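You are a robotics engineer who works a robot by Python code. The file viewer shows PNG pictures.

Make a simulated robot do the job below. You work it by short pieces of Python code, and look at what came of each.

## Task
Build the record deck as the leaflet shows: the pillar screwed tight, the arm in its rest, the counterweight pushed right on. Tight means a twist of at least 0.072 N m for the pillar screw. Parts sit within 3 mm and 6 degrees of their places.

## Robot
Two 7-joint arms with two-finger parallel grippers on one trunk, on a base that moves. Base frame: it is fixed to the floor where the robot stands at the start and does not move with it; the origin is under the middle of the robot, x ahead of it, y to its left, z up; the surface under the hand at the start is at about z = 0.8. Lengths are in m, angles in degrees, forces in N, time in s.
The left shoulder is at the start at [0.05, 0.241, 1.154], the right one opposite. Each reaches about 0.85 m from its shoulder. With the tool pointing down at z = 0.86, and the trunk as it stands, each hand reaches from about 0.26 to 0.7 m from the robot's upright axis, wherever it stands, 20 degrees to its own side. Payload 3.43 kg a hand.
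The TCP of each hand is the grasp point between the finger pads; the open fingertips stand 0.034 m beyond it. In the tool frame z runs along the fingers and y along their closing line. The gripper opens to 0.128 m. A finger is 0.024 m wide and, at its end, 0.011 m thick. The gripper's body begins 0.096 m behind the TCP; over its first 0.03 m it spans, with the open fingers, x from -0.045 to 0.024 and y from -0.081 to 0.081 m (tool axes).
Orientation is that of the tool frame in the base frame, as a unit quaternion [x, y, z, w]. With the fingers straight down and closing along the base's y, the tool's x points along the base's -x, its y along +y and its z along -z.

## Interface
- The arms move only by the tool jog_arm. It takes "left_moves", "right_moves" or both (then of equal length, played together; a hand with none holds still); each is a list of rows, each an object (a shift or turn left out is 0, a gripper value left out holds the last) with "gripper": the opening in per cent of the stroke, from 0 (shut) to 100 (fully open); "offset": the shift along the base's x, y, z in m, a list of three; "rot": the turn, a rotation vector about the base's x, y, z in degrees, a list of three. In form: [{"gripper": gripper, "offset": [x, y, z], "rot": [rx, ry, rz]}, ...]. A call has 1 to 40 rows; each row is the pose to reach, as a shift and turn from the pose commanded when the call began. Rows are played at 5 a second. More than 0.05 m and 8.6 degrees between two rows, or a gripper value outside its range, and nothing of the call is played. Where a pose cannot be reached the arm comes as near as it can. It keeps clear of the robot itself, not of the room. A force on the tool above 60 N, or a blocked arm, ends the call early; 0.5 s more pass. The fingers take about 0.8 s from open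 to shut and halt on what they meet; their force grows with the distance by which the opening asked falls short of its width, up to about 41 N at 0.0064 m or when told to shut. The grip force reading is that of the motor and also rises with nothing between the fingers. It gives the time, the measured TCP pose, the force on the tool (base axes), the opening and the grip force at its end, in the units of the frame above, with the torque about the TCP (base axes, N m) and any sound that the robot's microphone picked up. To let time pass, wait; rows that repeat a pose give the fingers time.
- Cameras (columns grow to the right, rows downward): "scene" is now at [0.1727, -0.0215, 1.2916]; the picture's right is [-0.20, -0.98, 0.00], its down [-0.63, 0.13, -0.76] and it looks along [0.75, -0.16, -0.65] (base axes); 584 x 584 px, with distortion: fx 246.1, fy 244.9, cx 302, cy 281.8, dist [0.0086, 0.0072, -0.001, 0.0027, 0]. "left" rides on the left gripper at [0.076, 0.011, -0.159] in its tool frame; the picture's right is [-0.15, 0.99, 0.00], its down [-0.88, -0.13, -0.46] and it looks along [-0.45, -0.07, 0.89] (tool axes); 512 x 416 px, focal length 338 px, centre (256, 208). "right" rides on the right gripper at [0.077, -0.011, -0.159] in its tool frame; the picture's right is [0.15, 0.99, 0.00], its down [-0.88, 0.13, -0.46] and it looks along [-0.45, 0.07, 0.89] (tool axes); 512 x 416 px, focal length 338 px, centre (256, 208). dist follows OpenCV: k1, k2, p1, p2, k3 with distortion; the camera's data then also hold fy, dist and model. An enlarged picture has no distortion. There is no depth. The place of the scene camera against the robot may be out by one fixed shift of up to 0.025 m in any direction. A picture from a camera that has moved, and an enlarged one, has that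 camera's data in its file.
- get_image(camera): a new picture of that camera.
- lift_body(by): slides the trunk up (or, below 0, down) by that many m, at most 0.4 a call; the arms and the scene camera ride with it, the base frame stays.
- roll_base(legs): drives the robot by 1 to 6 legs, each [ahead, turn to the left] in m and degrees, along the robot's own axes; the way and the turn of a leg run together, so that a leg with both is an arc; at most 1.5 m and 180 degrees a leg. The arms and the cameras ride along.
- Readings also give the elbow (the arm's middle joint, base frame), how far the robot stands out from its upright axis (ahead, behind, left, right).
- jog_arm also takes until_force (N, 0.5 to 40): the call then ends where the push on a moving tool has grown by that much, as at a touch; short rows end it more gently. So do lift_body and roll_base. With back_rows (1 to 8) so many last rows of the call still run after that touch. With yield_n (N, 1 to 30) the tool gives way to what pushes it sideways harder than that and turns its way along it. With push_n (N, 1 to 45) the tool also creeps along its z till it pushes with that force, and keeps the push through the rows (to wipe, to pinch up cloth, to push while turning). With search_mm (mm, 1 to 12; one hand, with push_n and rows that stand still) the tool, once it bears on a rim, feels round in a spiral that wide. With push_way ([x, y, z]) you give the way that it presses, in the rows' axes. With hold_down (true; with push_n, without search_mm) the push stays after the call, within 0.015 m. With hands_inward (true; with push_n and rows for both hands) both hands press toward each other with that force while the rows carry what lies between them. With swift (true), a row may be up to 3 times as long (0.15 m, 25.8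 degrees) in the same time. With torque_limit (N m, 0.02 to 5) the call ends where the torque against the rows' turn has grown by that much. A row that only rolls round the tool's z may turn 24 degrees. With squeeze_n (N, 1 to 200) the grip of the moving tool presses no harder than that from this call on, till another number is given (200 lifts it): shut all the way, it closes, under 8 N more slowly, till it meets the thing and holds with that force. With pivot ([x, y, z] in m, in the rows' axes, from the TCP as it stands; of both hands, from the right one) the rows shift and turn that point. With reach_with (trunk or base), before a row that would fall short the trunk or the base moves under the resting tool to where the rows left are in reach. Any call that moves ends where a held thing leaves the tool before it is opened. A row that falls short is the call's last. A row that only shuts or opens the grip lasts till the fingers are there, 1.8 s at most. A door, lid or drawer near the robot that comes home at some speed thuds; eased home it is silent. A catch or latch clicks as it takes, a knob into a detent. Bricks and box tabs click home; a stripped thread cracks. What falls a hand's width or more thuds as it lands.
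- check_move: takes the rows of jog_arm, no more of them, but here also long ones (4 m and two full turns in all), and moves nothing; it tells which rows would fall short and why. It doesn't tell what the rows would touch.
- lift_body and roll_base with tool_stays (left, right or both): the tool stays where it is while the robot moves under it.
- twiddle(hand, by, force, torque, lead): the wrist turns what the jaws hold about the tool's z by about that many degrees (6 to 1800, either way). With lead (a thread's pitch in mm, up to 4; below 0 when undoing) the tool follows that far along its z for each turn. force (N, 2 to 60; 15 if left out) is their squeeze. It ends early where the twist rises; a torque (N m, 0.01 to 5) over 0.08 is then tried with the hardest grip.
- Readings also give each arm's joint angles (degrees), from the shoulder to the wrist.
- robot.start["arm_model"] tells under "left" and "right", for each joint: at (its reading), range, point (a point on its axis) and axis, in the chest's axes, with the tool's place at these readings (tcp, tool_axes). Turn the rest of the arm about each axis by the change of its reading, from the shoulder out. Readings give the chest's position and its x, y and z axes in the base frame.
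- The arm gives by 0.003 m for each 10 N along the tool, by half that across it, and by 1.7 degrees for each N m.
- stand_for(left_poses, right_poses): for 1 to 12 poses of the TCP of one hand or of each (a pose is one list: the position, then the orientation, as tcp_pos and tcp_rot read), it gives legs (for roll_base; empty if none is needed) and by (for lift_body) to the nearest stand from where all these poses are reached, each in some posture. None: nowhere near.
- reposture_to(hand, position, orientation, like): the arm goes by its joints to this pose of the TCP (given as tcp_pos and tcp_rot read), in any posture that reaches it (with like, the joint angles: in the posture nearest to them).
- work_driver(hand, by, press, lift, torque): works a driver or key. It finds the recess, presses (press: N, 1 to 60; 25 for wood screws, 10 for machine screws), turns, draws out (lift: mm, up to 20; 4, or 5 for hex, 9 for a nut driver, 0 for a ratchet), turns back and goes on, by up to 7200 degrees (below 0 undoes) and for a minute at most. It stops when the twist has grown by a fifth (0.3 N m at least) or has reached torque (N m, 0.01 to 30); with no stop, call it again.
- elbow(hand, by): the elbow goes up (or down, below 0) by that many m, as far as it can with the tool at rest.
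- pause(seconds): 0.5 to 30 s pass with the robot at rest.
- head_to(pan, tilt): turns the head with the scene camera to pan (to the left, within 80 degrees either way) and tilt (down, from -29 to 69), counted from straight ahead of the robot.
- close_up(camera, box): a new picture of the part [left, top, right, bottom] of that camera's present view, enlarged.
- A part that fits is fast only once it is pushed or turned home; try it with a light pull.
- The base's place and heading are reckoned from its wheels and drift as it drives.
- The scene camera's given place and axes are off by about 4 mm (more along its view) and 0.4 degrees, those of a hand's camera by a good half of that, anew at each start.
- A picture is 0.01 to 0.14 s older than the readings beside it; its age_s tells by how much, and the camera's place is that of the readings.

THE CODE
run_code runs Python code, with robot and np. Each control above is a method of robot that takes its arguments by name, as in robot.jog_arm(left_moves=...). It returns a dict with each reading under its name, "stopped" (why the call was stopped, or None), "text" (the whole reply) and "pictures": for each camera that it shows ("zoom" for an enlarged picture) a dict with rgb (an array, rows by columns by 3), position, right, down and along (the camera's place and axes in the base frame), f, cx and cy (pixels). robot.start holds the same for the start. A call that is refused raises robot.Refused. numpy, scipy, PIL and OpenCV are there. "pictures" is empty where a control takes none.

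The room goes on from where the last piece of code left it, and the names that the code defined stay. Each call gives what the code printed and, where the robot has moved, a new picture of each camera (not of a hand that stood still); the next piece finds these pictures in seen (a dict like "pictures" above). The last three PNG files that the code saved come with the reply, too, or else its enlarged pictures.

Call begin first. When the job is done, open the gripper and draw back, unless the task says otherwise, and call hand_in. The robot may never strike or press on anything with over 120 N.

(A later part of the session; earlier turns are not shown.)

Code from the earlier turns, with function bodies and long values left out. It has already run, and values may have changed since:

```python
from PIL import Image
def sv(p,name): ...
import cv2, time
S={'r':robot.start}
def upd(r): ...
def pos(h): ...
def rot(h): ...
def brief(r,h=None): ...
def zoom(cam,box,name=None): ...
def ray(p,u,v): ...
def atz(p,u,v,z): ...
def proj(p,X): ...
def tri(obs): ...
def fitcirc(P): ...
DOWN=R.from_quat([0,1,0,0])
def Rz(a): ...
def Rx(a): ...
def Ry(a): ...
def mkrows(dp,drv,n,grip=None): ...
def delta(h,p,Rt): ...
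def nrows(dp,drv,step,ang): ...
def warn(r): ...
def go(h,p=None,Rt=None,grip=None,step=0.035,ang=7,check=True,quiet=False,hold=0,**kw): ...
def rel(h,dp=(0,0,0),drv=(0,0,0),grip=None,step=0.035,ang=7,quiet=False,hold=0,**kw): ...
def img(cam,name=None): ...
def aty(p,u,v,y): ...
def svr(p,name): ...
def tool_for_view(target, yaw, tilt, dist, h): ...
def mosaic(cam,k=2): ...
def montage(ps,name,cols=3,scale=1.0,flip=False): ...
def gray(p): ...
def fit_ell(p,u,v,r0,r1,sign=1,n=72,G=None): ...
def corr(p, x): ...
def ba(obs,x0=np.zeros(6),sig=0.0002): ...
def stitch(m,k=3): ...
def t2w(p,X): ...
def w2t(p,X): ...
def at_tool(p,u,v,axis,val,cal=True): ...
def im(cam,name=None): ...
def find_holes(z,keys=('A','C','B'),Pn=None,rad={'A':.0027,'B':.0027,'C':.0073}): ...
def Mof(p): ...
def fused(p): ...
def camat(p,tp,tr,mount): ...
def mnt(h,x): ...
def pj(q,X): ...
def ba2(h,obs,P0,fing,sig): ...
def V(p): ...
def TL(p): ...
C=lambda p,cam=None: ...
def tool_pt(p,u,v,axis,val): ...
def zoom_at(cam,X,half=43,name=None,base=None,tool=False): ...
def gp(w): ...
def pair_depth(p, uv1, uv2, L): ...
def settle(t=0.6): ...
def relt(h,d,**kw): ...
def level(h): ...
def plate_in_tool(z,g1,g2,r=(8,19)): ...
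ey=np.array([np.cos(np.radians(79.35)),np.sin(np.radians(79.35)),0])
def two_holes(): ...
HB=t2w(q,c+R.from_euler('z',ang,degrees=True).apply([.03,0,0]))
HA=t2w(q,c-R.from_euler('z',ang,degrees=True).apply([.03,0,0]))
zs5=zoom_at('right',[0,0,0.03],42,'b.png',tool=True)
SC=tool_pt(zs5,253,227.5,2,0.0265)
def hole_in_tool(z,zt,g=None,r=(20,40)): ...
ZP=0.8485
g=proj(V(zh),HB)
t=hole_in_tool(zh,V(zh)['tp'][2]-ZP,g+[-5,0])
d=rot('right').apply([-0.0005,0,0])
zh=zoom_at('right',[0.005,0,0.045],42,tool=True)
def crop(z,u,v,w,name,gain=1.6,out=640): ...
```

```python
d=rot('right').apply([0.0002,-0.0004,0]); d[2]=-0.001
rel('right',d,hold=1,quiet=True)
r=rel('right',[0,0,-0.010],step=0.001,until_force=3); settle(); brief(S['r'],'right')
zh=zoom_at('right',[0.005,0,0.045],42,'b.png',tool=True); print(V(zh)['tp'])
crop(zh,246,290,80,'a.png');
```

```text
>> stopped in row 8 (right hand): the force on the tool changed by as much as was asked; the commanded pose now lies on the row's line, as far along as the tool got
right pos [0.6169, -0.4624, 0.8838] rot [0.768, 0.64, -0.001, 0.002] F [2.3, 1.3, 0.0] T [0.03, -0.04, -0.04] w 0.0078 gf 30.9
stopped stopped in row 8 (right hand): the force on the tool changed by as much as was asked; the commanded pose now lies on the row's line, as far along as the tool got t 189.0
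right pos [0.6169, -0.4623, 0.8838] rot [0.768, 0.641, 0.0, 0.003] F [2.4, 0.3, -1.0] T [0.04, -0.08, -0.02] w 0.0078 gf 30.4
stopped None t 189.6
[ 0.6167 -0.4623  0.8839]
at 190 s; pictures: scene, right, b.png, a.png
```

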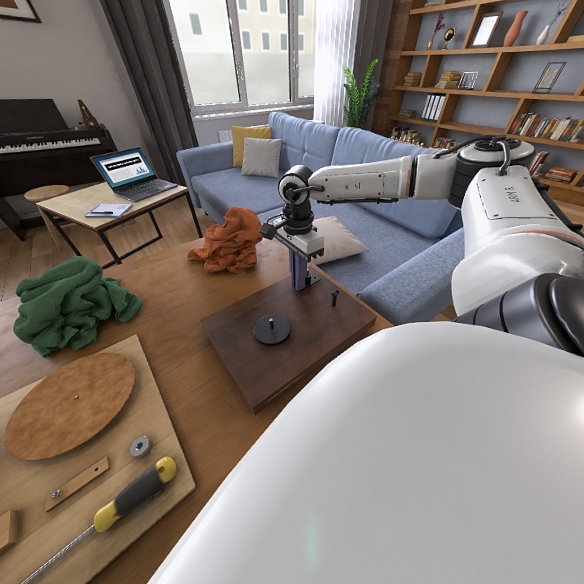

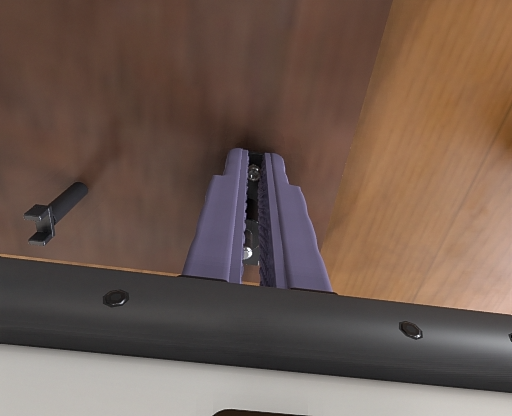

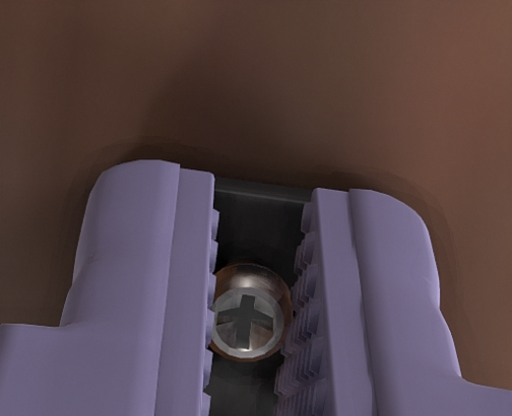

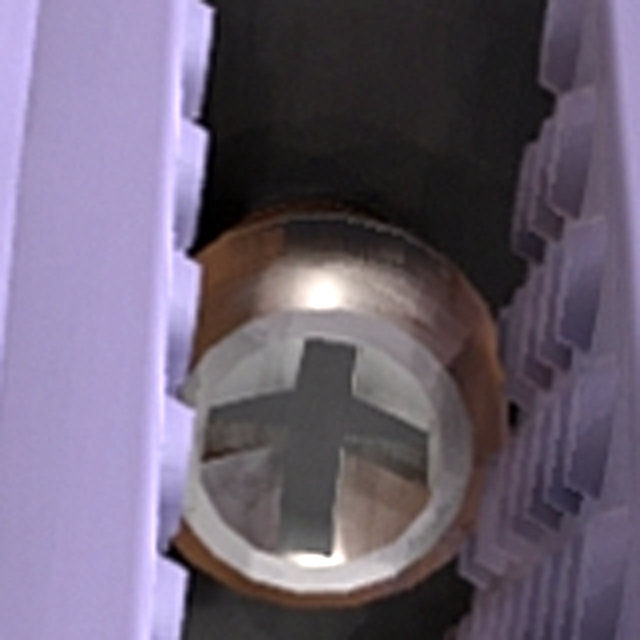

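```python
rel('right',[0.0005,0,0],hold=2)
r=rel('right',[0,0,0],[0,0,-28],ang=4,push_n=2,torque_limit=0.15); settle(); brief(S['r'],'right')
zh=zoom_at('right',[0.005,0,0.045],42,'b.png',tool=True); print(V(zh)['tp'])
zoom_at('scene',HB+[0,0,0.01],25,'a.png');
```

```text
right pos [0.6169, -0.4623, 0.8838] rot [0.768, 0.641, -0.001, 0.002] F [1.7, -1.3, 0.9] T [0.02, -0.07, 0.01] w 0.0078 gf 30.4
stopped None t 190.3
right pos [0.6172, -0.4623, 0.8837] rot [0.901, 0.434, -0.002, 0.002] F [1.9, -1.9, 0.6] T [-0.05, -0.08, 0.03] w 0.0078 gf 30.5
stopped None t 192.2
right pos [0.6172, -0.4623, 0.8837] rot [0.902, 0.433, -0.002, 0.002] F [2.4, -1.6, 1.5] T [-0.04, -0.06, -0.03] w 0.0078 gf 30.6
stopped None t 192.8
[ 0.6172 -0.4619  0.8835]
at 193 s; pictures: scene, right, b.png, a.png
```

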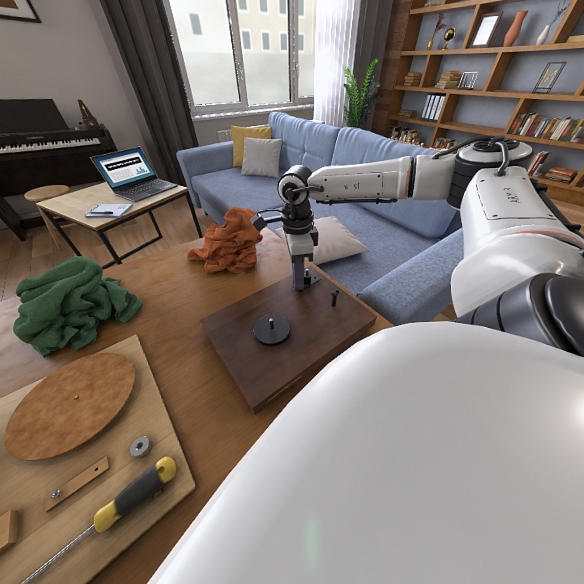

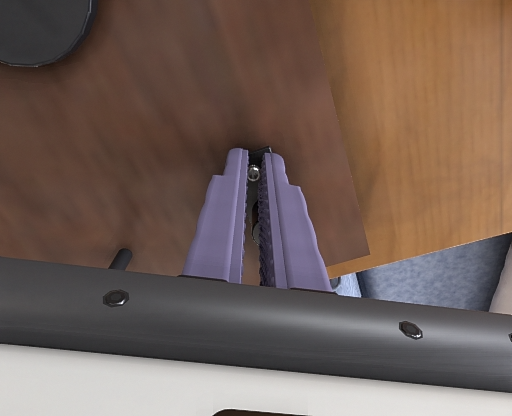

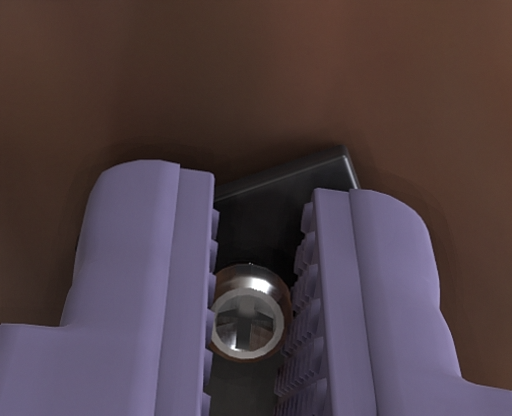

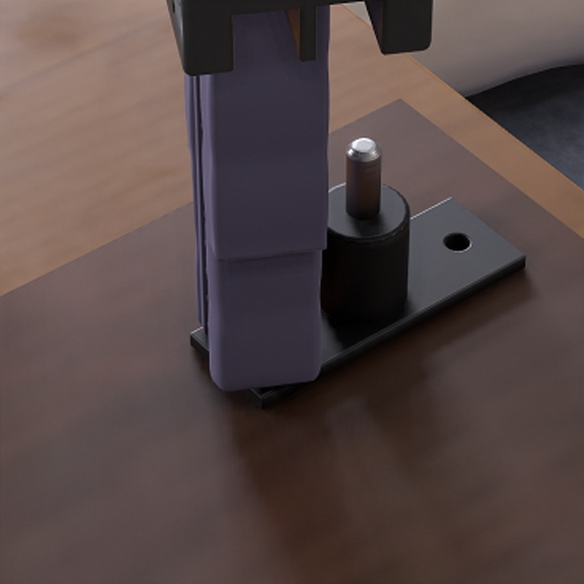

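```python
rel('right',grip=gp(0.014),hold=1,quiet=True)
rel('right',[0,0,0.0015],[0,0,28],ang=7,hold=2); settle()
za=zoom_at('right',[0.005,0,0.045],42,tool=True)
rel('right',[0,0,0],[0,0,28],ang=7,hold=2); settle()
zb=zoom_at('right',[0.005,0,0.045],42,tool=True)
montage([za,zb],'a.png',2)
```

```text
right pos [0.6157, -0.4624, 0.8844] rot [0.768, 0.64, -0.002, 0.002] F [-0.4, 0.9, -0.2] T [0.02, -0.01, -0.02] w 0.0142 gf 0.0
stopped None t 195.1
right pos [0.616, -0.4632, 0.8838] rot [0.592, 0.806, 0.0, 0.004] F [0.4, 0.5, 0.6] T [-0.01, 0.05, 0.01] w 0.0142 gf 0.0
stopped None t 197.0
at 198 s; pictures: scene, right, a.png
```

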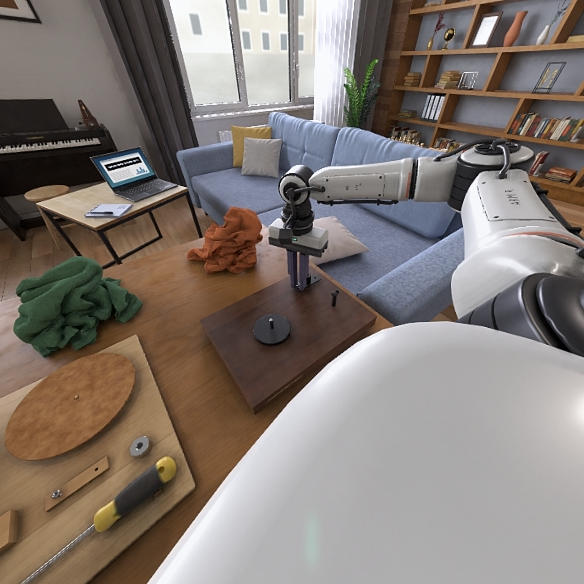

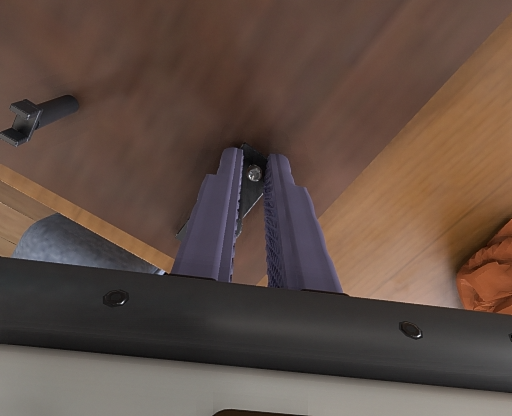

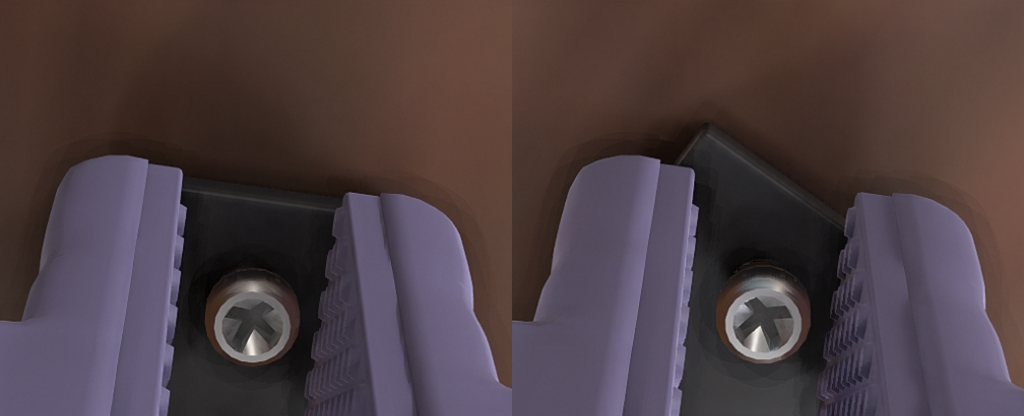

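```python
def strokes(n,amp=56):
    for i in range(n):
        rel('right',grip=0,squeeze_n=14,quiet=True)
        r=rel('right',[0,0,0],[0,0,-amp],ang=8,hold=1,quiet=True,torque_limit=0.2)
        print(i,r['right_tcp_pos'],r['right_force'],r['right_torque'],r['right_grip_width'],r['stopped'])
        if r['stopped']: return r
        if i<n-1:
            rel('right',grip=gp(0.014),quiet=True)
            rel('right',[0,0,0],[0,0,amp],ang=8,hold=1,quiet=True)
rel('right',[0.0004,0,0.0012],hold=1,quiet=True)
strokes(7)
r=rel('right',[0,0,0.003],step=0.0005,until_force=3); settle(); brief(S['r'],'right')
za=zoom_at('right',[0.005,0,0.045],42,'a.png',tool=True)
```

```text
0 [0.6175, -0.462, 0.8858] [1.2, -1.7, 3.0] [-0.1, -0.02, 0.01] 0.0078 None
1 [0.6186, -0.4634, 0.8855] [0.6, -1.8, 0.6] [-0.06, -0.04, 0.01] 0.0084 None
2 [0.6176, -0.4617, 0.8873] [1.2, -1.0, 3.0] [-0.05, 0.0, -0.02] 0.008 None
3 [0.6167, -0.4631, 0.885] [0.3, -0.3, 0.8] [-0.02, -0.03, -0.01] 0.0077 None
4 [0.6179, -0.4617, 0.8855] [0.8, 2.2, 0.6] [0.08, -0.03, 0.03] 0.0078 None
5 [0.6177, -0.4631, 0.8875] [-0.6, 0.6, 3.0] [0.04, -0.01, 0.04] 0.0074 None
6 [0.6175, -0.4608, 0.8864] [4.0, -0.1, -0.5] [0.0, -0.07, 0.0] 0.0081 None
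  >> stopped in row 5 (right hand): the force on the tool changed by as much as was asked; the commanded pose now lies on the row's line, as far along as the tool got
right pos [0.6176, -0.4608, 0.8864] rot [0.901, 0.433, -0.002, -0.001] F [-0.2, 0.6, 1.0] T [0.03, 0.03, 0.02] w 0.0081 gf 28.3
stopped stopped in row 5 (right hand): the force on the tool changed by as much as was asked; the commanded pose now lies on the row's line, as far along as the tool got t 234.1
right pos [0.6176, -0.4608, 0.8864] rot [0.901, 0.434, -0.002, -0.001] F [0.6, 0.4, 0.7] T [0.01, 0.0, -0.04] w 0.0081 gf 27.8
stopped None t 234.7
at 235 s; pictures: scene, right, a.png
```

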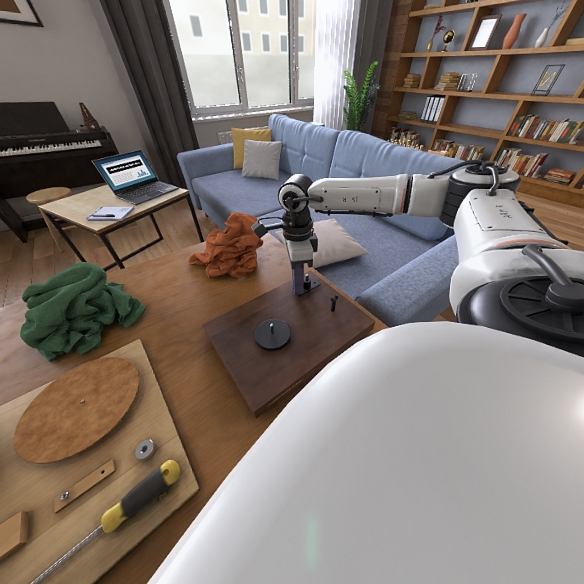

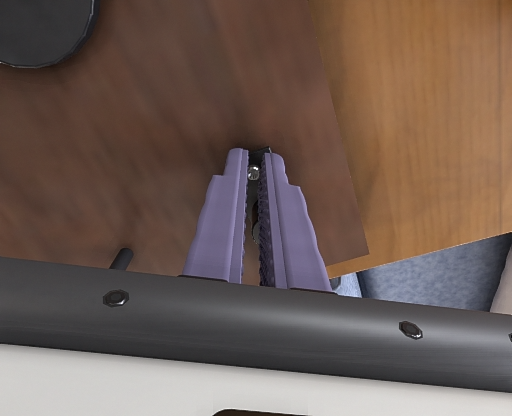

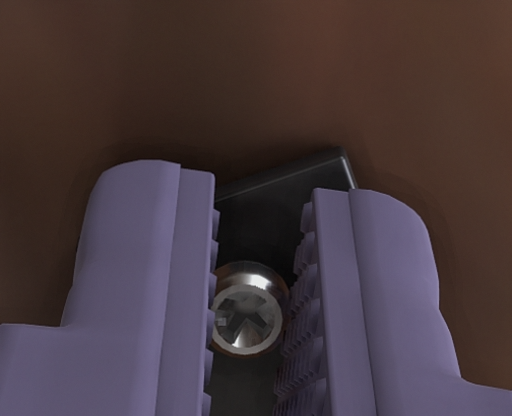

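```python
rel('right',grip=gp(0.0146),quiet=True,hold=1)
rel('right',[0,0,0.07],[0,0,28],step=0.012,hold=1,quiet=True)
go('right',HA+0.01*ey+[0,0,0.10],Rz(-100.5)*DOWN,grip=gp(0.04),hold=2); settle()
zq=zoom_at('right',HA+0.025*ey,75,'b.png')
zq2=zoom_at('right',HA,42); u,v=proj(V(zq2),HA); crop(zq2,u,v,50,'a.png',2);
print(S['r']['chest position'])
```

```text
right pos [0.6077, -0.5113, 0.9476] rot [0.77, 0.639, 0.0, -0.002] F [0.3, 0.4, 0.4] T [-0.01, 0.0, 0.02] w 0.0401 gf 0.0
stopped None t 237.9
[0.1579, -0.0321, 1.1761]
at 239 s; pictures: scene, right, b.png, a.png
```

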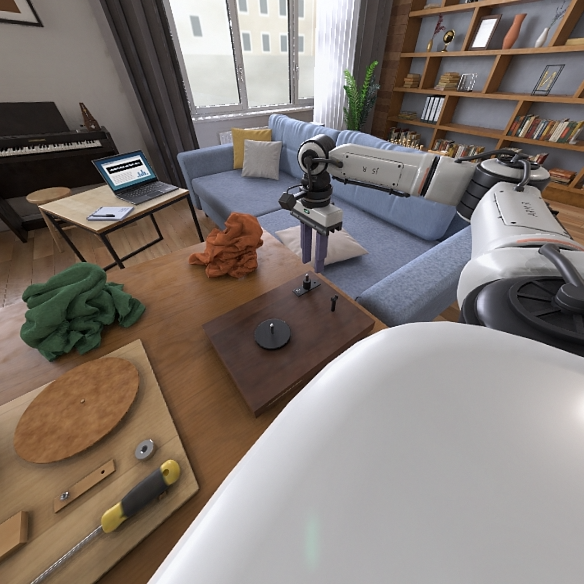

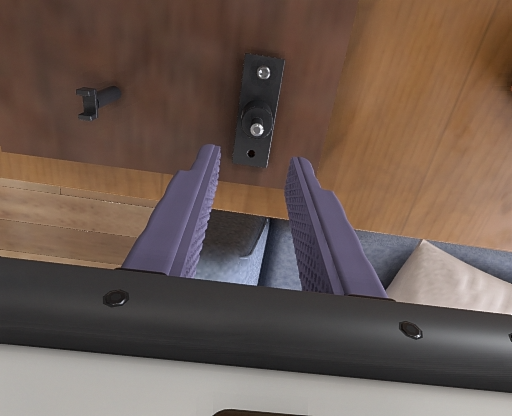

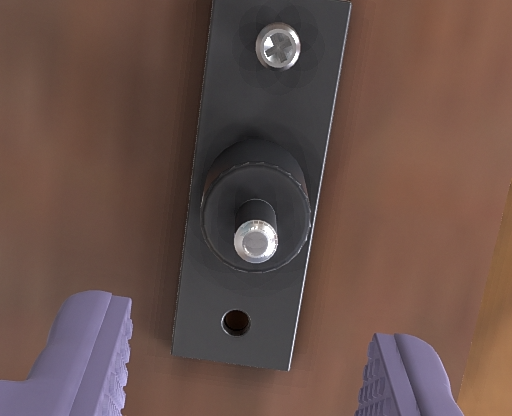

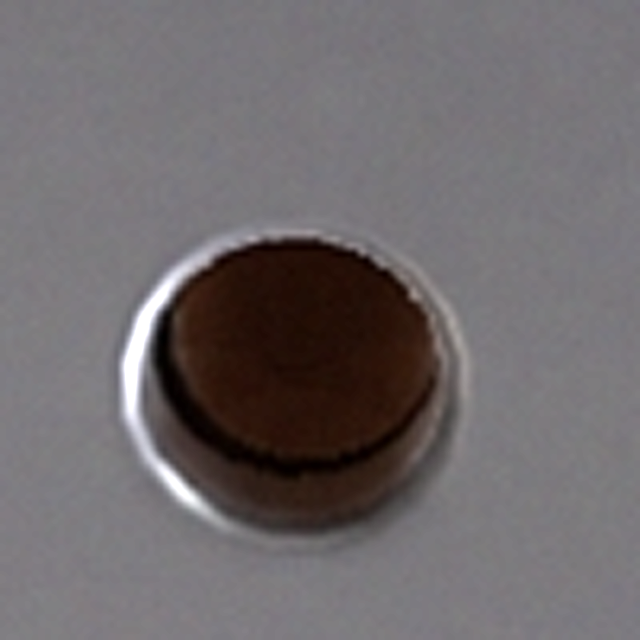

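```python
rel('right',[0,0,0.04],quiet=True)
upd(robot.head_to(pan=-10,tilt=45))
go('right',[0.605,0.081,0.99],Rz(-100)*DOWN,quiet=True,step=0.04,hold=1); settle()
go('right',[0.6055,0.081,0.868],Rz(-100)*DOWN,grip=gp(0.0146),hold=2,step=0.025); settle()
zs=zoom_at('right',[0,0,0.045],42,'a.png',tool=True); print(V(zs)['tp'],proj(TL(zs),[0,0,V(zs)['tp'][2]-0.822]))
```

```text
right pos [0.6054, 0.08, 0.8676] rot [0.767, 0.642, -0.001, 0.002] F [-0.1, 0.8, 0.0] T [0.02, 0.0, 0.01] w 0.0189 gf 0.0
stopped None t 246.8
[0.6051 0.0801 0.8676] [253.5413 206.3218]
at 247 s; pictures: scene, right, a.png
```

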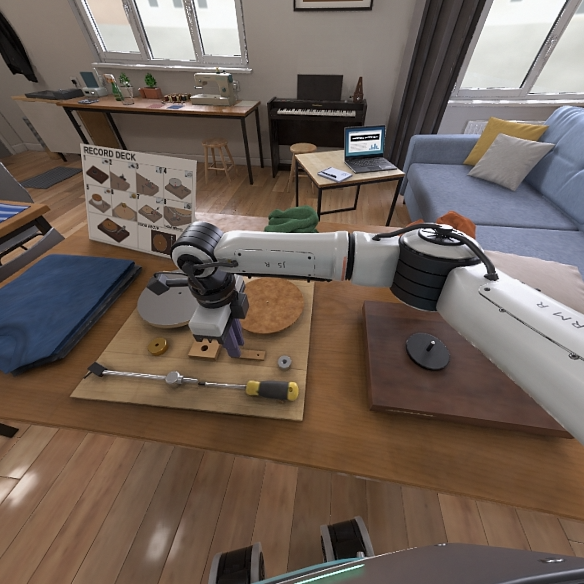

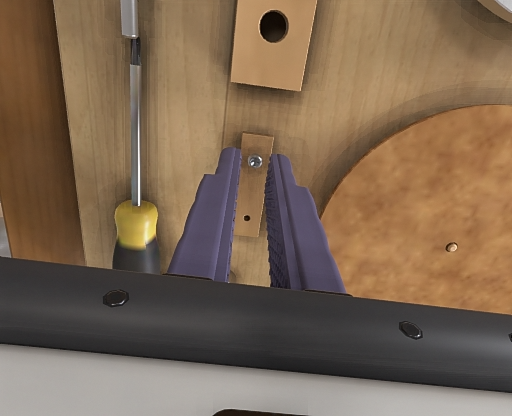

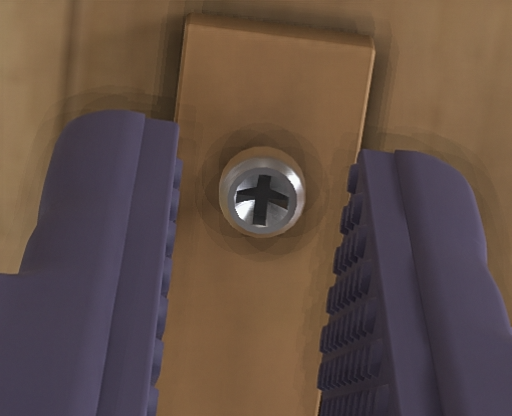

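```python
t=tool_pt(zs,262,199.5,2,0.0456); print(t)
d=rot('right').apply([t[0],t[1],0]); d[2]=-0.006
rel('right',d,hold=2,step=0.004,quiet=True); settle()
r=rel('right',[0,0,-0.018],step=0.002,until_force=2.5); settle()
rel('right',[0,0,0.002],hold=2); settle()
zs3=zoom_at('right',[0,0,0.03],42,'a.png',tool=True)
print([proj(TL(zs3),[0,0,z]) for z in (0.024,0.026,0.028,0.030)])
```

```text
[0.0009 0.0008 0.0456]
  >> stopped in row 9 (right hand): the force on the tool changed by as much as was asked; the commanded pose now lies on the row's line, as far along as the tool got
right pos [0.6085, 0.0809, 0.8475] rot [0.767, 0.642, -0.002, 0.001] F [-0.1, -0.1, 0.0] T [-0.02, 0.01, -0.01] w 0.0162 gf 0.1
stopped stopped in row 9 (right hand): the force on the tool changed by as much as was asked; the commanded pose now lies on the row's line, as far along as the tool got t 251.8
right pos [0.6078, 0.0818, 0.8498] rot [0.767, 0.642, -0.002, 0.001] F [-0.6, -0.3, 0.0] T [0.02, -0.02, 0.04] w 0.0146 gf 0.0
stopped None t 253.0
[array([253.3836, 233.4686]), array([253.3935, 225.5126]), array([253.4032, 217.701 ]), array([253.4127, 210.0299])]
at 254 s; pictures: scene, right, a.png
```

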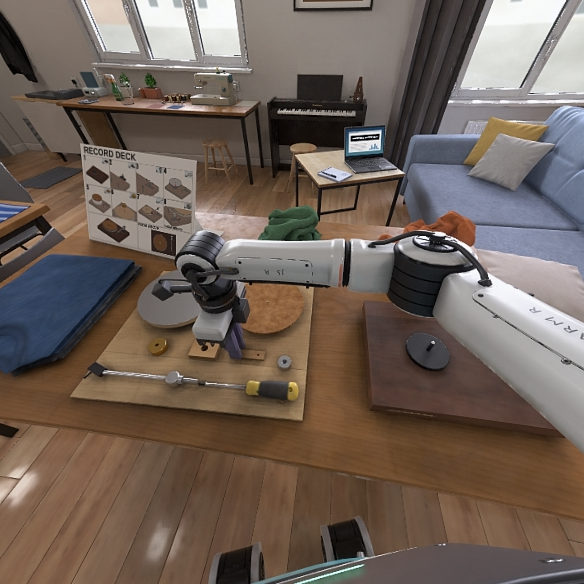

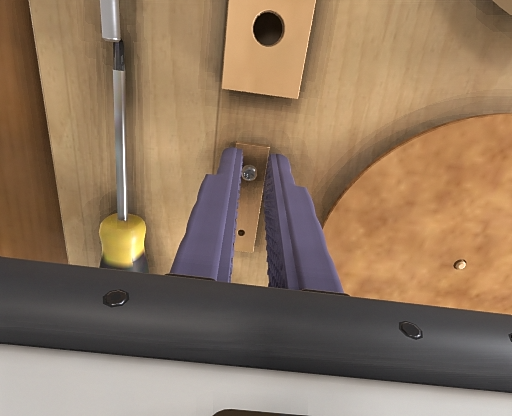

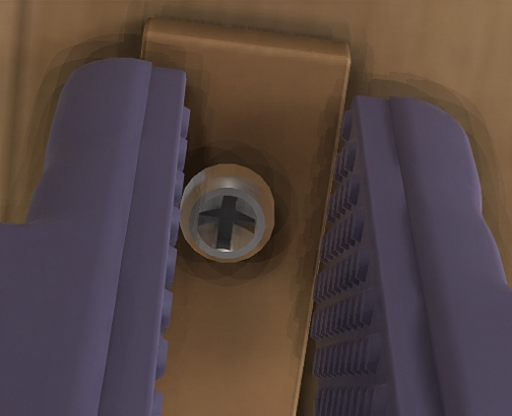

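```python
t=tool_pt(zs3,227,223,2,0.0265); print(t)
d=rot('right').apply([t[0],t[1],0]); d[2]=0
rel('right',d,hold=3); settle()
zs3=zoom_at('right',[0,0,0.03],42,'a.png',tool=True)
```

```text
[-0.0003 -0.0025  0.0265]
right pos [0.6057, 0.0818, 0.8491] rot [0.767, 0.642, -0.002, 0.001] F [0.4, 0.1, -0.1] T [0.03, 0.0, 0.0] w 0.0146 gf 0.1
stopped None t 254.5
at 255 s; pictures: scene, a.png
```

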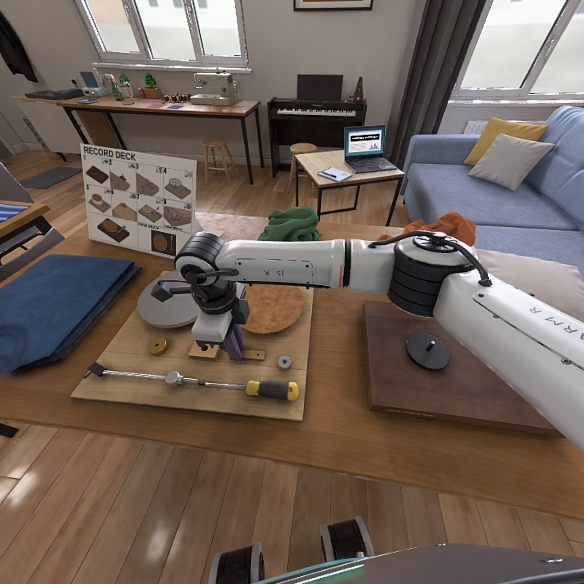

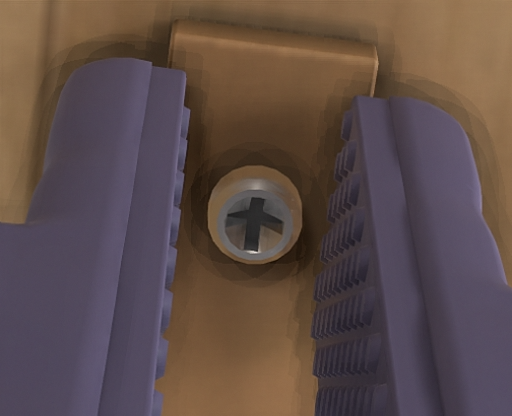

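```python
rel('right',grip=0,squeeze_n=18); settle()
rel('right',[0,0,0.014],step=0.002)
rel('right',[0,0,0.11],step=0.02,quiet=True); settle()
zs5=zoom_at('right',[0,0,0.03],42,'b.png',tool=True)
upd(robot.head_to(pan=-55,tilt=42))
go('right',HA+[0,0,0.13],Rz(-100.5)*DOWN,quiet=True,hold=2,step=0.03); settle()
go('right',HA-0.001*ey+[0,0,0.085],Rz(-100.5)*DOWN,hold=2,step=0.015,quiet=True); settle()
go('right',HA-0.001*ey+[0,0,0.060],None,hold=2,step=0.008); settle()
zh=zoom_at('right',[0.005,0,0.045],42,'a.png',tool=True); print(proj(V(zh),HA),V(zh)['tp'])
```

```text
right pos [0.6058, 0.0819, 0.8491] rot [0.767, 0.642, -0.002, 0.001] F [1.3, -0.5, 0.1] T [-0.04, 0.02, 0.01] w 0.0081 gf 15.7
stopped None t 256.7
right pos [0.6075, 0.0821, 0.8637] rot [0.767, 0.642, -0.002, 0.001] F [-0.3, 0.0, 0.3] T [0.01, 0.0, -0.02] w 0.0081 gf 16.2
stopped None t 259.0
right pos [0.6068, -0.5232, 0.9079] rot [0.77, 0.638, 0.001, 0.0] F [-0.7, 0.2, 0.0] T [0.01, 0.03, 0.0] w 0.0081 gf 16.0
stopped None t 271.2
[241.2677 189.6205] [ 0.6062 -0.5233  0.9082]
at 272 s; pictures: scene, right, b.png, a.png
```

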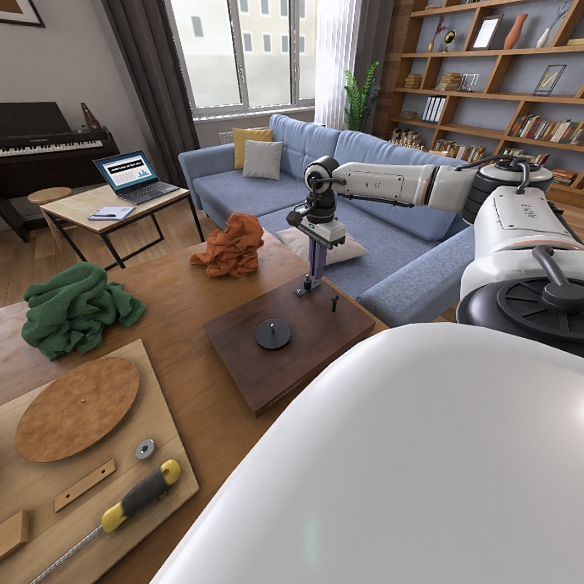

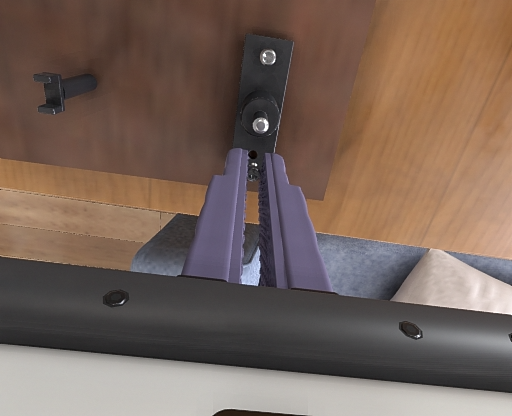

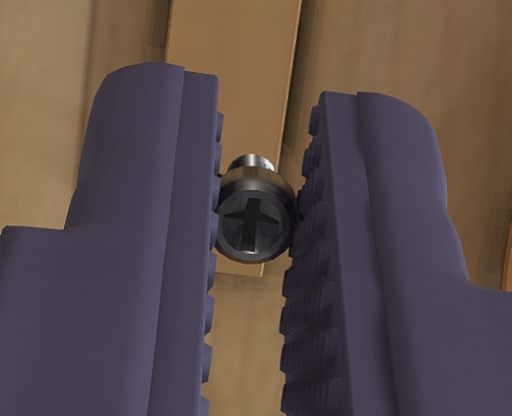

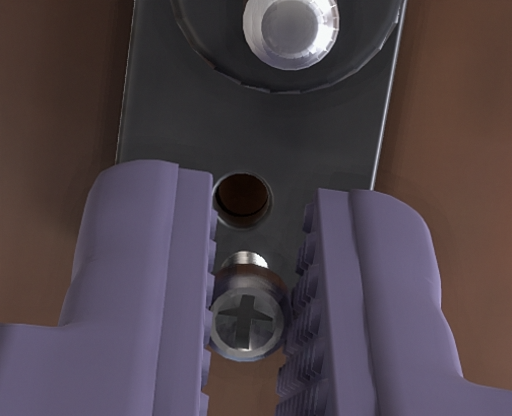

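```python
SC=tool_pt(zs5,252.5,224.5,2,0.0265); print(SC)
t=tool_pt(zh,242.5,200.5,2,V(zh)['tp'][2]-ZP); print(t)
d=rot('right').apply([t[0]-SC[0],t[1]-SC[1]+0.0002,0]); d[2]=-0.016
rel('right',d,hold=2,step=0.004); settle()
zh=zoom_at('right',[0.005,0,0.045],42,tool=True); print(proj(TL(zh),[SC[0],SC[1],V(zh)['tp'][2]-ZP]),V(zh)['tp'])
crop(zh,246,290,80,'a.png');
```

```text
[-0.0001 -0.0001  0.0265]
[ 0.0008 -0.0007  0.0597]
right pos [0.607, -0.5232, 0.8931] rot [0.77, 0.638, 0.002, 0.0] F [0.1, -0.3, -0.2] T [-0.03, 0.04, 0.03] w 0.0081 gf 15.9
stopped None t 273.3
[246.5513 255.7257] [ 0.6062 -0.5226  0.8933]
at 274 s; pictures: scene, right, a.png
```

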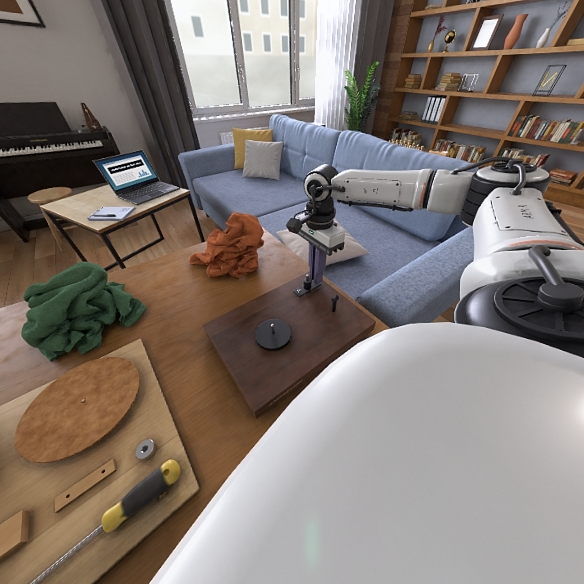

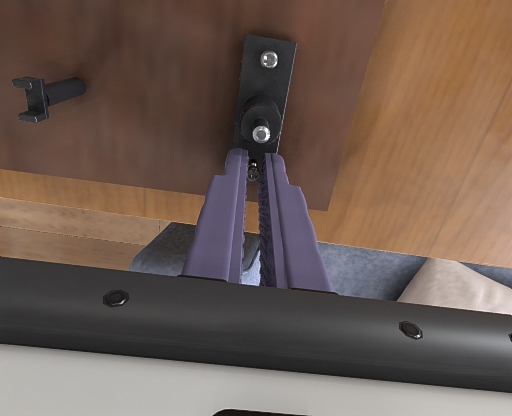

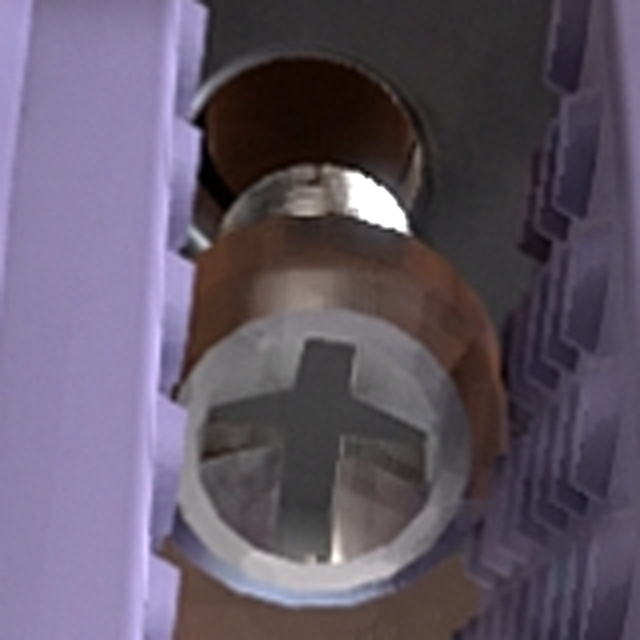

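```python
r=rel('right',[0,0.0003,-0.012],step=0.001,until_force=3); settle(); brief(S['r'],'right')
zh=zoom_at('right',[0.005,0,0.045],42,'b.png',tool=True); print(V(zh)['tp'])
crop(zh,246,290,80,'a.png');
```

```text
>> stopped in row 6 (right hand): the force on the tool changed by as much as was asked; the commanded pose now lies on the row's line, as far along as the tool got
right pos [0.6059, -0.5235, 0.8904] rot [0.77, 0.638, 0.002, 0.0] F [0.0, -0.6, 0.4] T [0.0, -0.01, 0.01] w 0.0081 gf 16.4
stopped stopped in row 6 (right hand): the force on the tool changed by as much as was asked; the commanded pose now lies on the row's line, as far along as the tool got t 275.5
right pos [0.6059, -0.5236, 0.8905] rot [0.77, 0.638, 0.002, 0.0] F [-0.1, -0.5, 0.8] T [-0.02, -0.02, -0.02] w 0.0081 gf 16.6
stopped None t 276.1
[ 0.6051 -0.5236  0.8901]
at 276 s; pictures: scene, b.png, a.png
```

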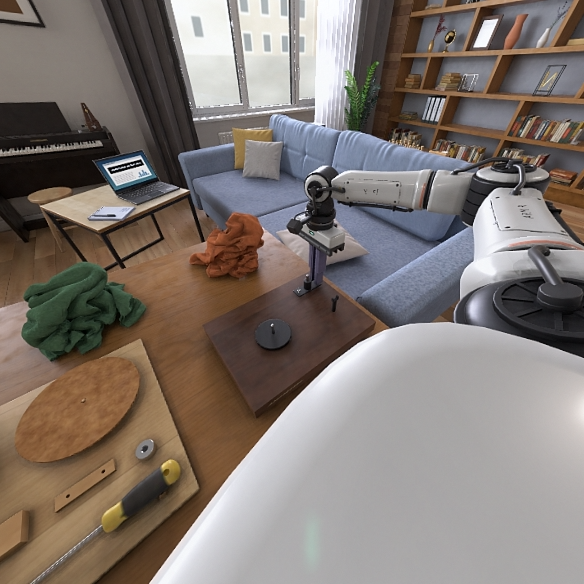

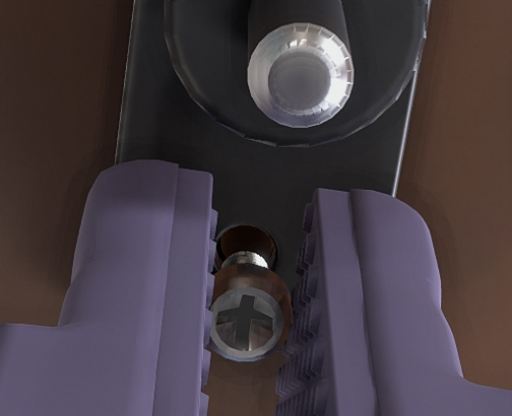

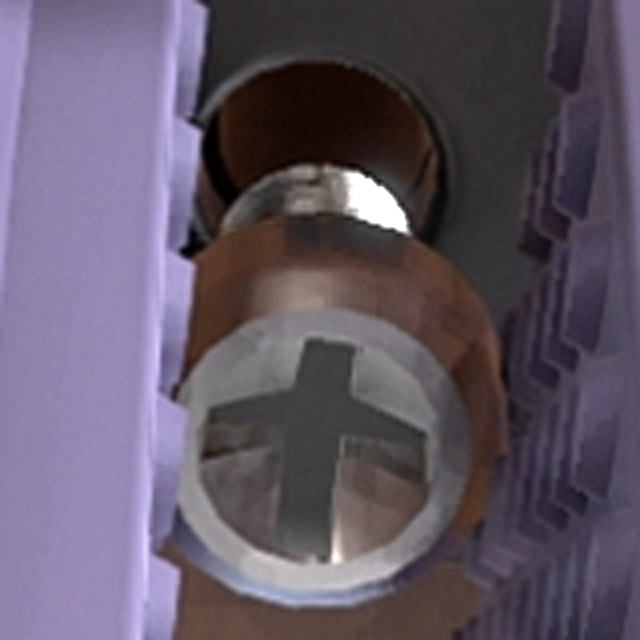

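```python
d=rot('right').apply([0.0017,0.0002,0]); d[2]=0.0005
rel('right',d,hold=3); settle()
zh=zoom_at('right',[0.005,0,0.045],42,tool=True); c1=crop(zh,246,290,80,None)
r=rel('right',[0,0,-0.009],step=0.001,until_force=3); settle(); brief(S['r'],'right')
zh=zoom_at('right',[0.005,0,0.045],42,tool=True); print(V(zh)['tp'])
montage([c1,crop(zh,246,290,80,None)],'a.png',2)
```

```text
right pos [0.6069, -0.5205, 0.8912] rot [0.77, 0.638, 0.002, 0.0] F [-0.4, 0.8, 0.7] T [-0.01, -0.01, 0.0] w 0.0081 gf 16.4
stopped None t 277.0
  >> stopped in row 7 (right hand): the force on the tool changed by as much as was asked; the commanded pose now lies on the row's line, as far along as the tool got
right pos [0.6067, -0.5207, 0.8869] rot [0.77, 0.638, 0.001, 0.0] F [-0.4, -1.3, 0.3] T [-0.02, -0.02, 0.03] w 0.0081 gf 16.1
stopped stopped in row 7 (right hand): the force on the tool changed by as much as was asked; the commanded pose now lies on the row's line, as far along as the tool got t 279.5
right pos [0.6067, -0.5206, 0.8869] rot [0.77, 0.638, 0.001, 0.0] F [-1.1, -0.1, -0.3] T [-0.02, 0.01, -0.02] w 0.0081 gf 16.1
stopped None t 280.1
[ 0.606  -0.5201  0.8869]
at 280 s; pictures: scene, right, a.png
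```

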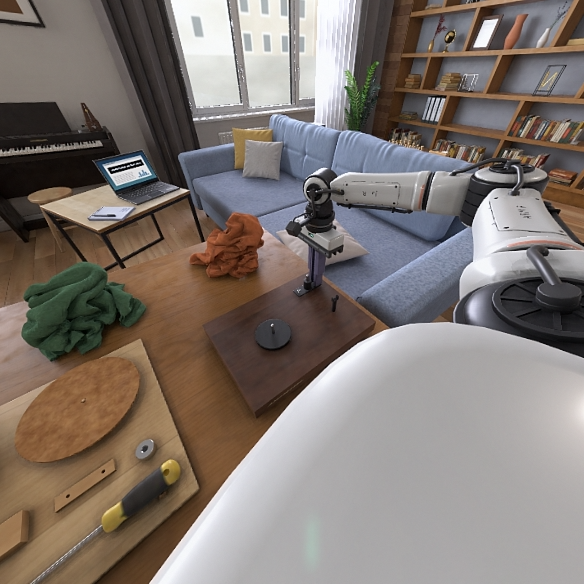

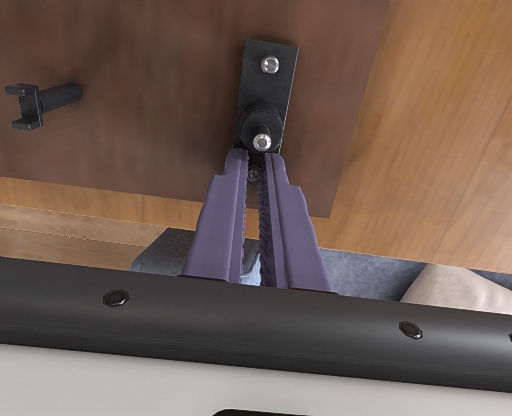

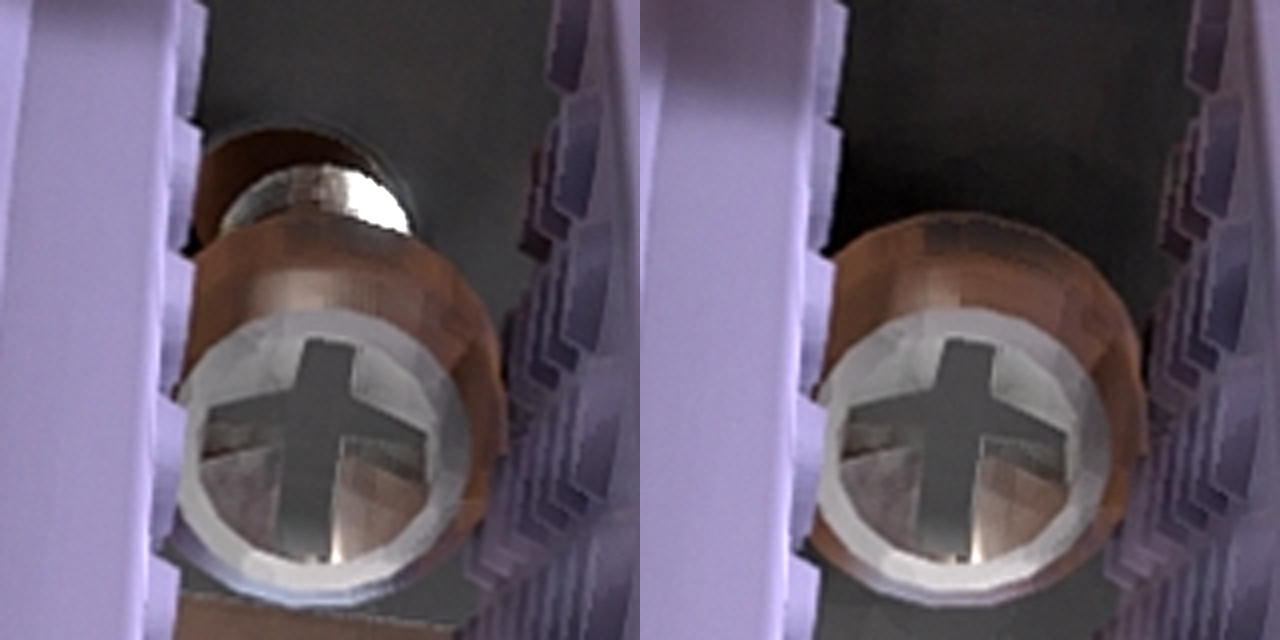

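```python
rel('right',[-0.0006,-0.0004,0.0003],hold=2); settle(1.0); brief(S['r'],'right')
r=rel('right',[0,0,-0.005],step=0.0007,until_force=4); settle(1.0); brief(S['r'],'right')
zh=zoom_at('right',[0.005,0,0.045],42,'a.png',tool=True); print(V(zh)['tp'])
zoom_at('scene',HA+[0,0,0.01],25,'b.png');
```

```text
right pos [0.6052, -0.5212, 0.887] rot [0.77, 0.638, 0.002, 0.0] F [0.0, 0.2, 0.1] T [0.0, -0.02, -0.02] w 0.0081 gf 16.2
stopped None t 280.7
right pos [0.6053, -0.5212, 0.887] rot [0.77, 0.638, 0.002, 0.0] F [-0.5, -1.4, 0.0] T [-0.01, 0.0, 0.02] w 0.0081 gf 16.1
stopped None t 281.7
  >> stopped in row 6 (right hand): the force on the tool changed by as much as was asked; the commanded pose now lies on the row's line, as far along as the tool got
right pos [0.605, -0.5217, 0.885] rot [0.77, 0.638, 0.001, 0.001] F [1.2, -1.3, 1.6] T [-0.03, -0.05, -0.01] w 0.0081 gf 16.3
stopped stopped in row 6 (right hand): the force on the tool changed by as much as was asked; the commanded pose now lies on the row's line, as far along as the tool got t 283.4
right pos [0.605, -0.5217, 0.885] rot [0.77, 0.638, 0.001, 0.001] F [1.4, -1.5, -0.3] T [-0.07, -0.01, 0.01] w 0.0081 gf 16.3
stopped None t 284.4
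[ 0.6052 -0.5217  0.8847]
at 284 s; pictures: scene, a.png, b.png
```

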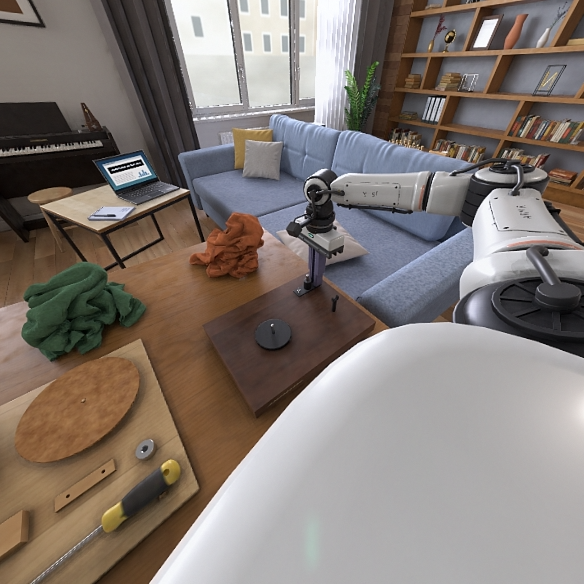

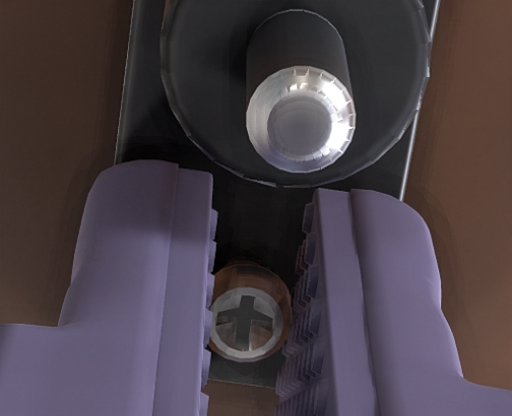

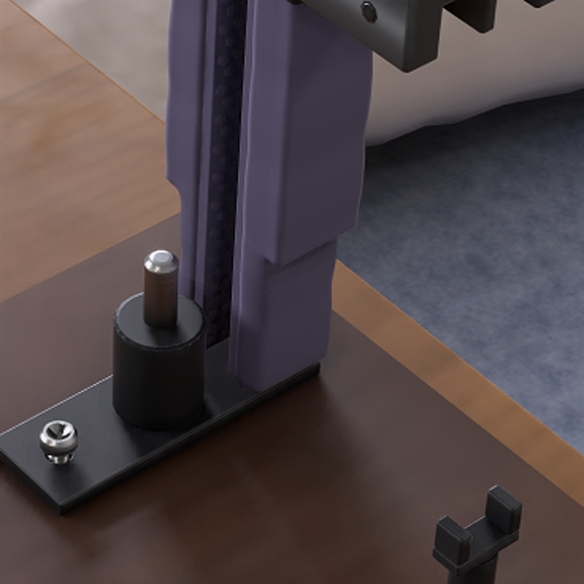

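```python
r=rel('right',[0.0003,-0.0003,0],[0,0,-27],ang=4,push_n=2,torque_limit=0.2); settle()
rel('right',grip=gp(0.014),hold=1,quiet=True)
rel('right',[0,0,0.002],[0,0,54],ang=7,hold=2); settle()
zb=zoom_at('right',[0.005,0,0.045],42,'a.png',tool=True)
```

```text
right pos [0.6053, -0.5218, 0.8849] rot [0.899, 0.439, 0.003, -0.001] F [0.4, -1.2, 1.9] T [0.01, 0.01, -0.01] w 0.0081 gf 15.8
stopped None t 286.2
right pos [0.6053, -0.5219, 0.8871] rot [0.599, 0.8, 0.001, -0.001] F [-0.4, 0.1, 0.9] T [0.01, 0.02, -0.05] w 0.014 gf 0.1
stopped None t 289.8
at 290 s; pictures: scene, right, a.png
```

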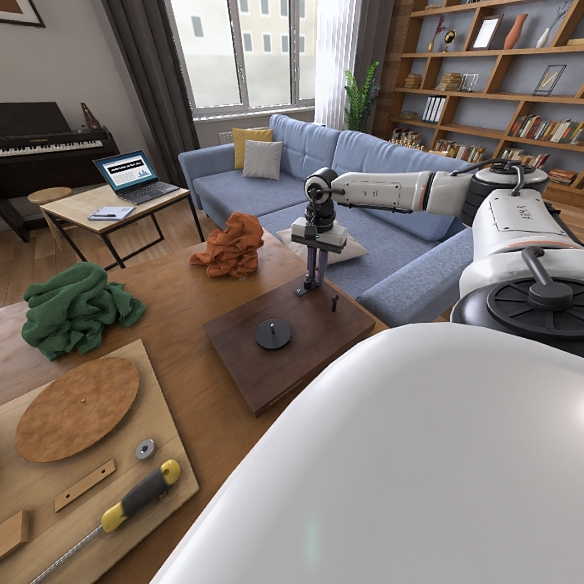

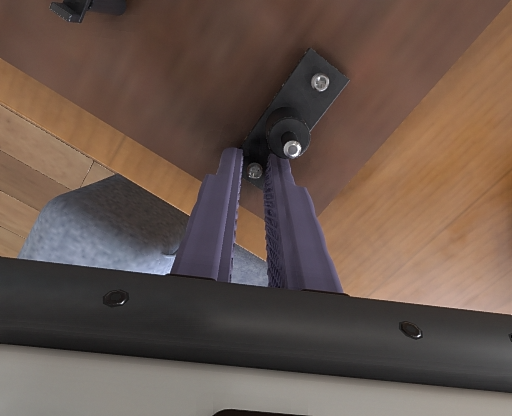

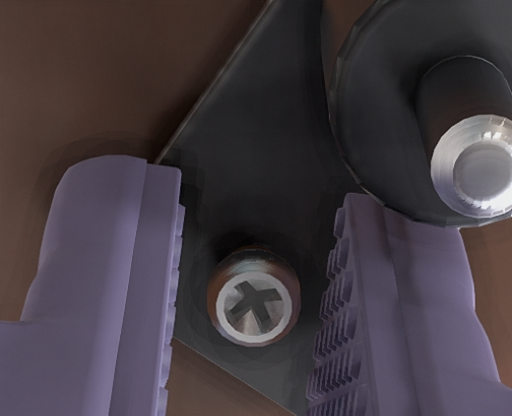

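```python
d=rot('right').apply([0.0003,0.0006,0]); rel('right',[d[0],d[1],-0.0005],hold=1,quiet=True)
strokes(7,54)
r=rel('right',[0,0,0.003],step=0.0005,until_force=3); 
rel('right',grip=gp(0.0146),quiet=True,hold=1)
rel('right',[0,0,0.03],[0,0,27],step=0.008,quiet=True)
rel('right',[0,0,0.04],step=0.015,quiet=True)
go('right',(HA+HB)/2+[0,0,0.10],Rz(-100.5)*DOWN,grip=gp(0.04),hold=2,squeeze_n=200); settle()
zq=zoom_at('right',(HA+HB)/2,75,'b.png')
zoom_at('scene',(HA+HB)/2+[0,0,0.01],25,'a.png');
```

```text
0 [0.6068, -0.5207, 0.884] [-1.6, -1.5, -1.0] [-0.03, 0.06, -0.02] 0.008 None
1 [0.6069, -0.5212, 0.8854] [1.4, -0.8, -0.5] [-0.03, -0.05, 0.0] 0.0079 None
2 [0.6061, -0.5215, 0.8851] [-0.2, -1.7, -0.7] [-0.02, 0.01, 0.04] 0.0078 None
3 [0.6062, -0.521, 0.8854] [-0.3, 0.2, 1.0] [-0.02, 0.01, 0.0] 0.0077 None
4 [0.6065, -0.5221, 0.8855] [-0.6, -0.7, 0.1] [-0.04, -0.01, -0.01] 0.0079 None
5 [0.6059, -0.5224, 0.8854] [-0.7, -4.8, -0.3] [-0.13, 0.05, 0.04] 0.008 None
6 [0.6074, -0.5217, 0.8858] [-0.2, -0.8, -0.2] [-0.04, 0.02, 0.0] 0.0079 None
  >> stopped in row 3 (right hand): the force on the tool changed by as much as was asked; the commanded pose now lies on the row's line, as far along as the tool got
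right pos [0.6073, -0.5216, 0.8858] rot [0.898, 0.44, 0.0, -0.001] F [1.3, -2.4, 0.6] T [-0.08, -0.08, 0.0] w 0.0079 gf 29.3
stopped stopped in row 3 (right hand): the force on the tool changed by as much as was asked; the commanded pose now lies on the row's line, as far along as the tool got t 325.9
right pos [0.6104, -0.4915, 0.9469] rot [0.768, 0.641, 0.002, 0.0] F [-0.4, 0.5, 0.1] T [0.0, -0.02, -0.03] w 0.0401 gf 0.1
stopped None t 329.9
at 331 s; pictures: scene, right, b.png, a.png
```

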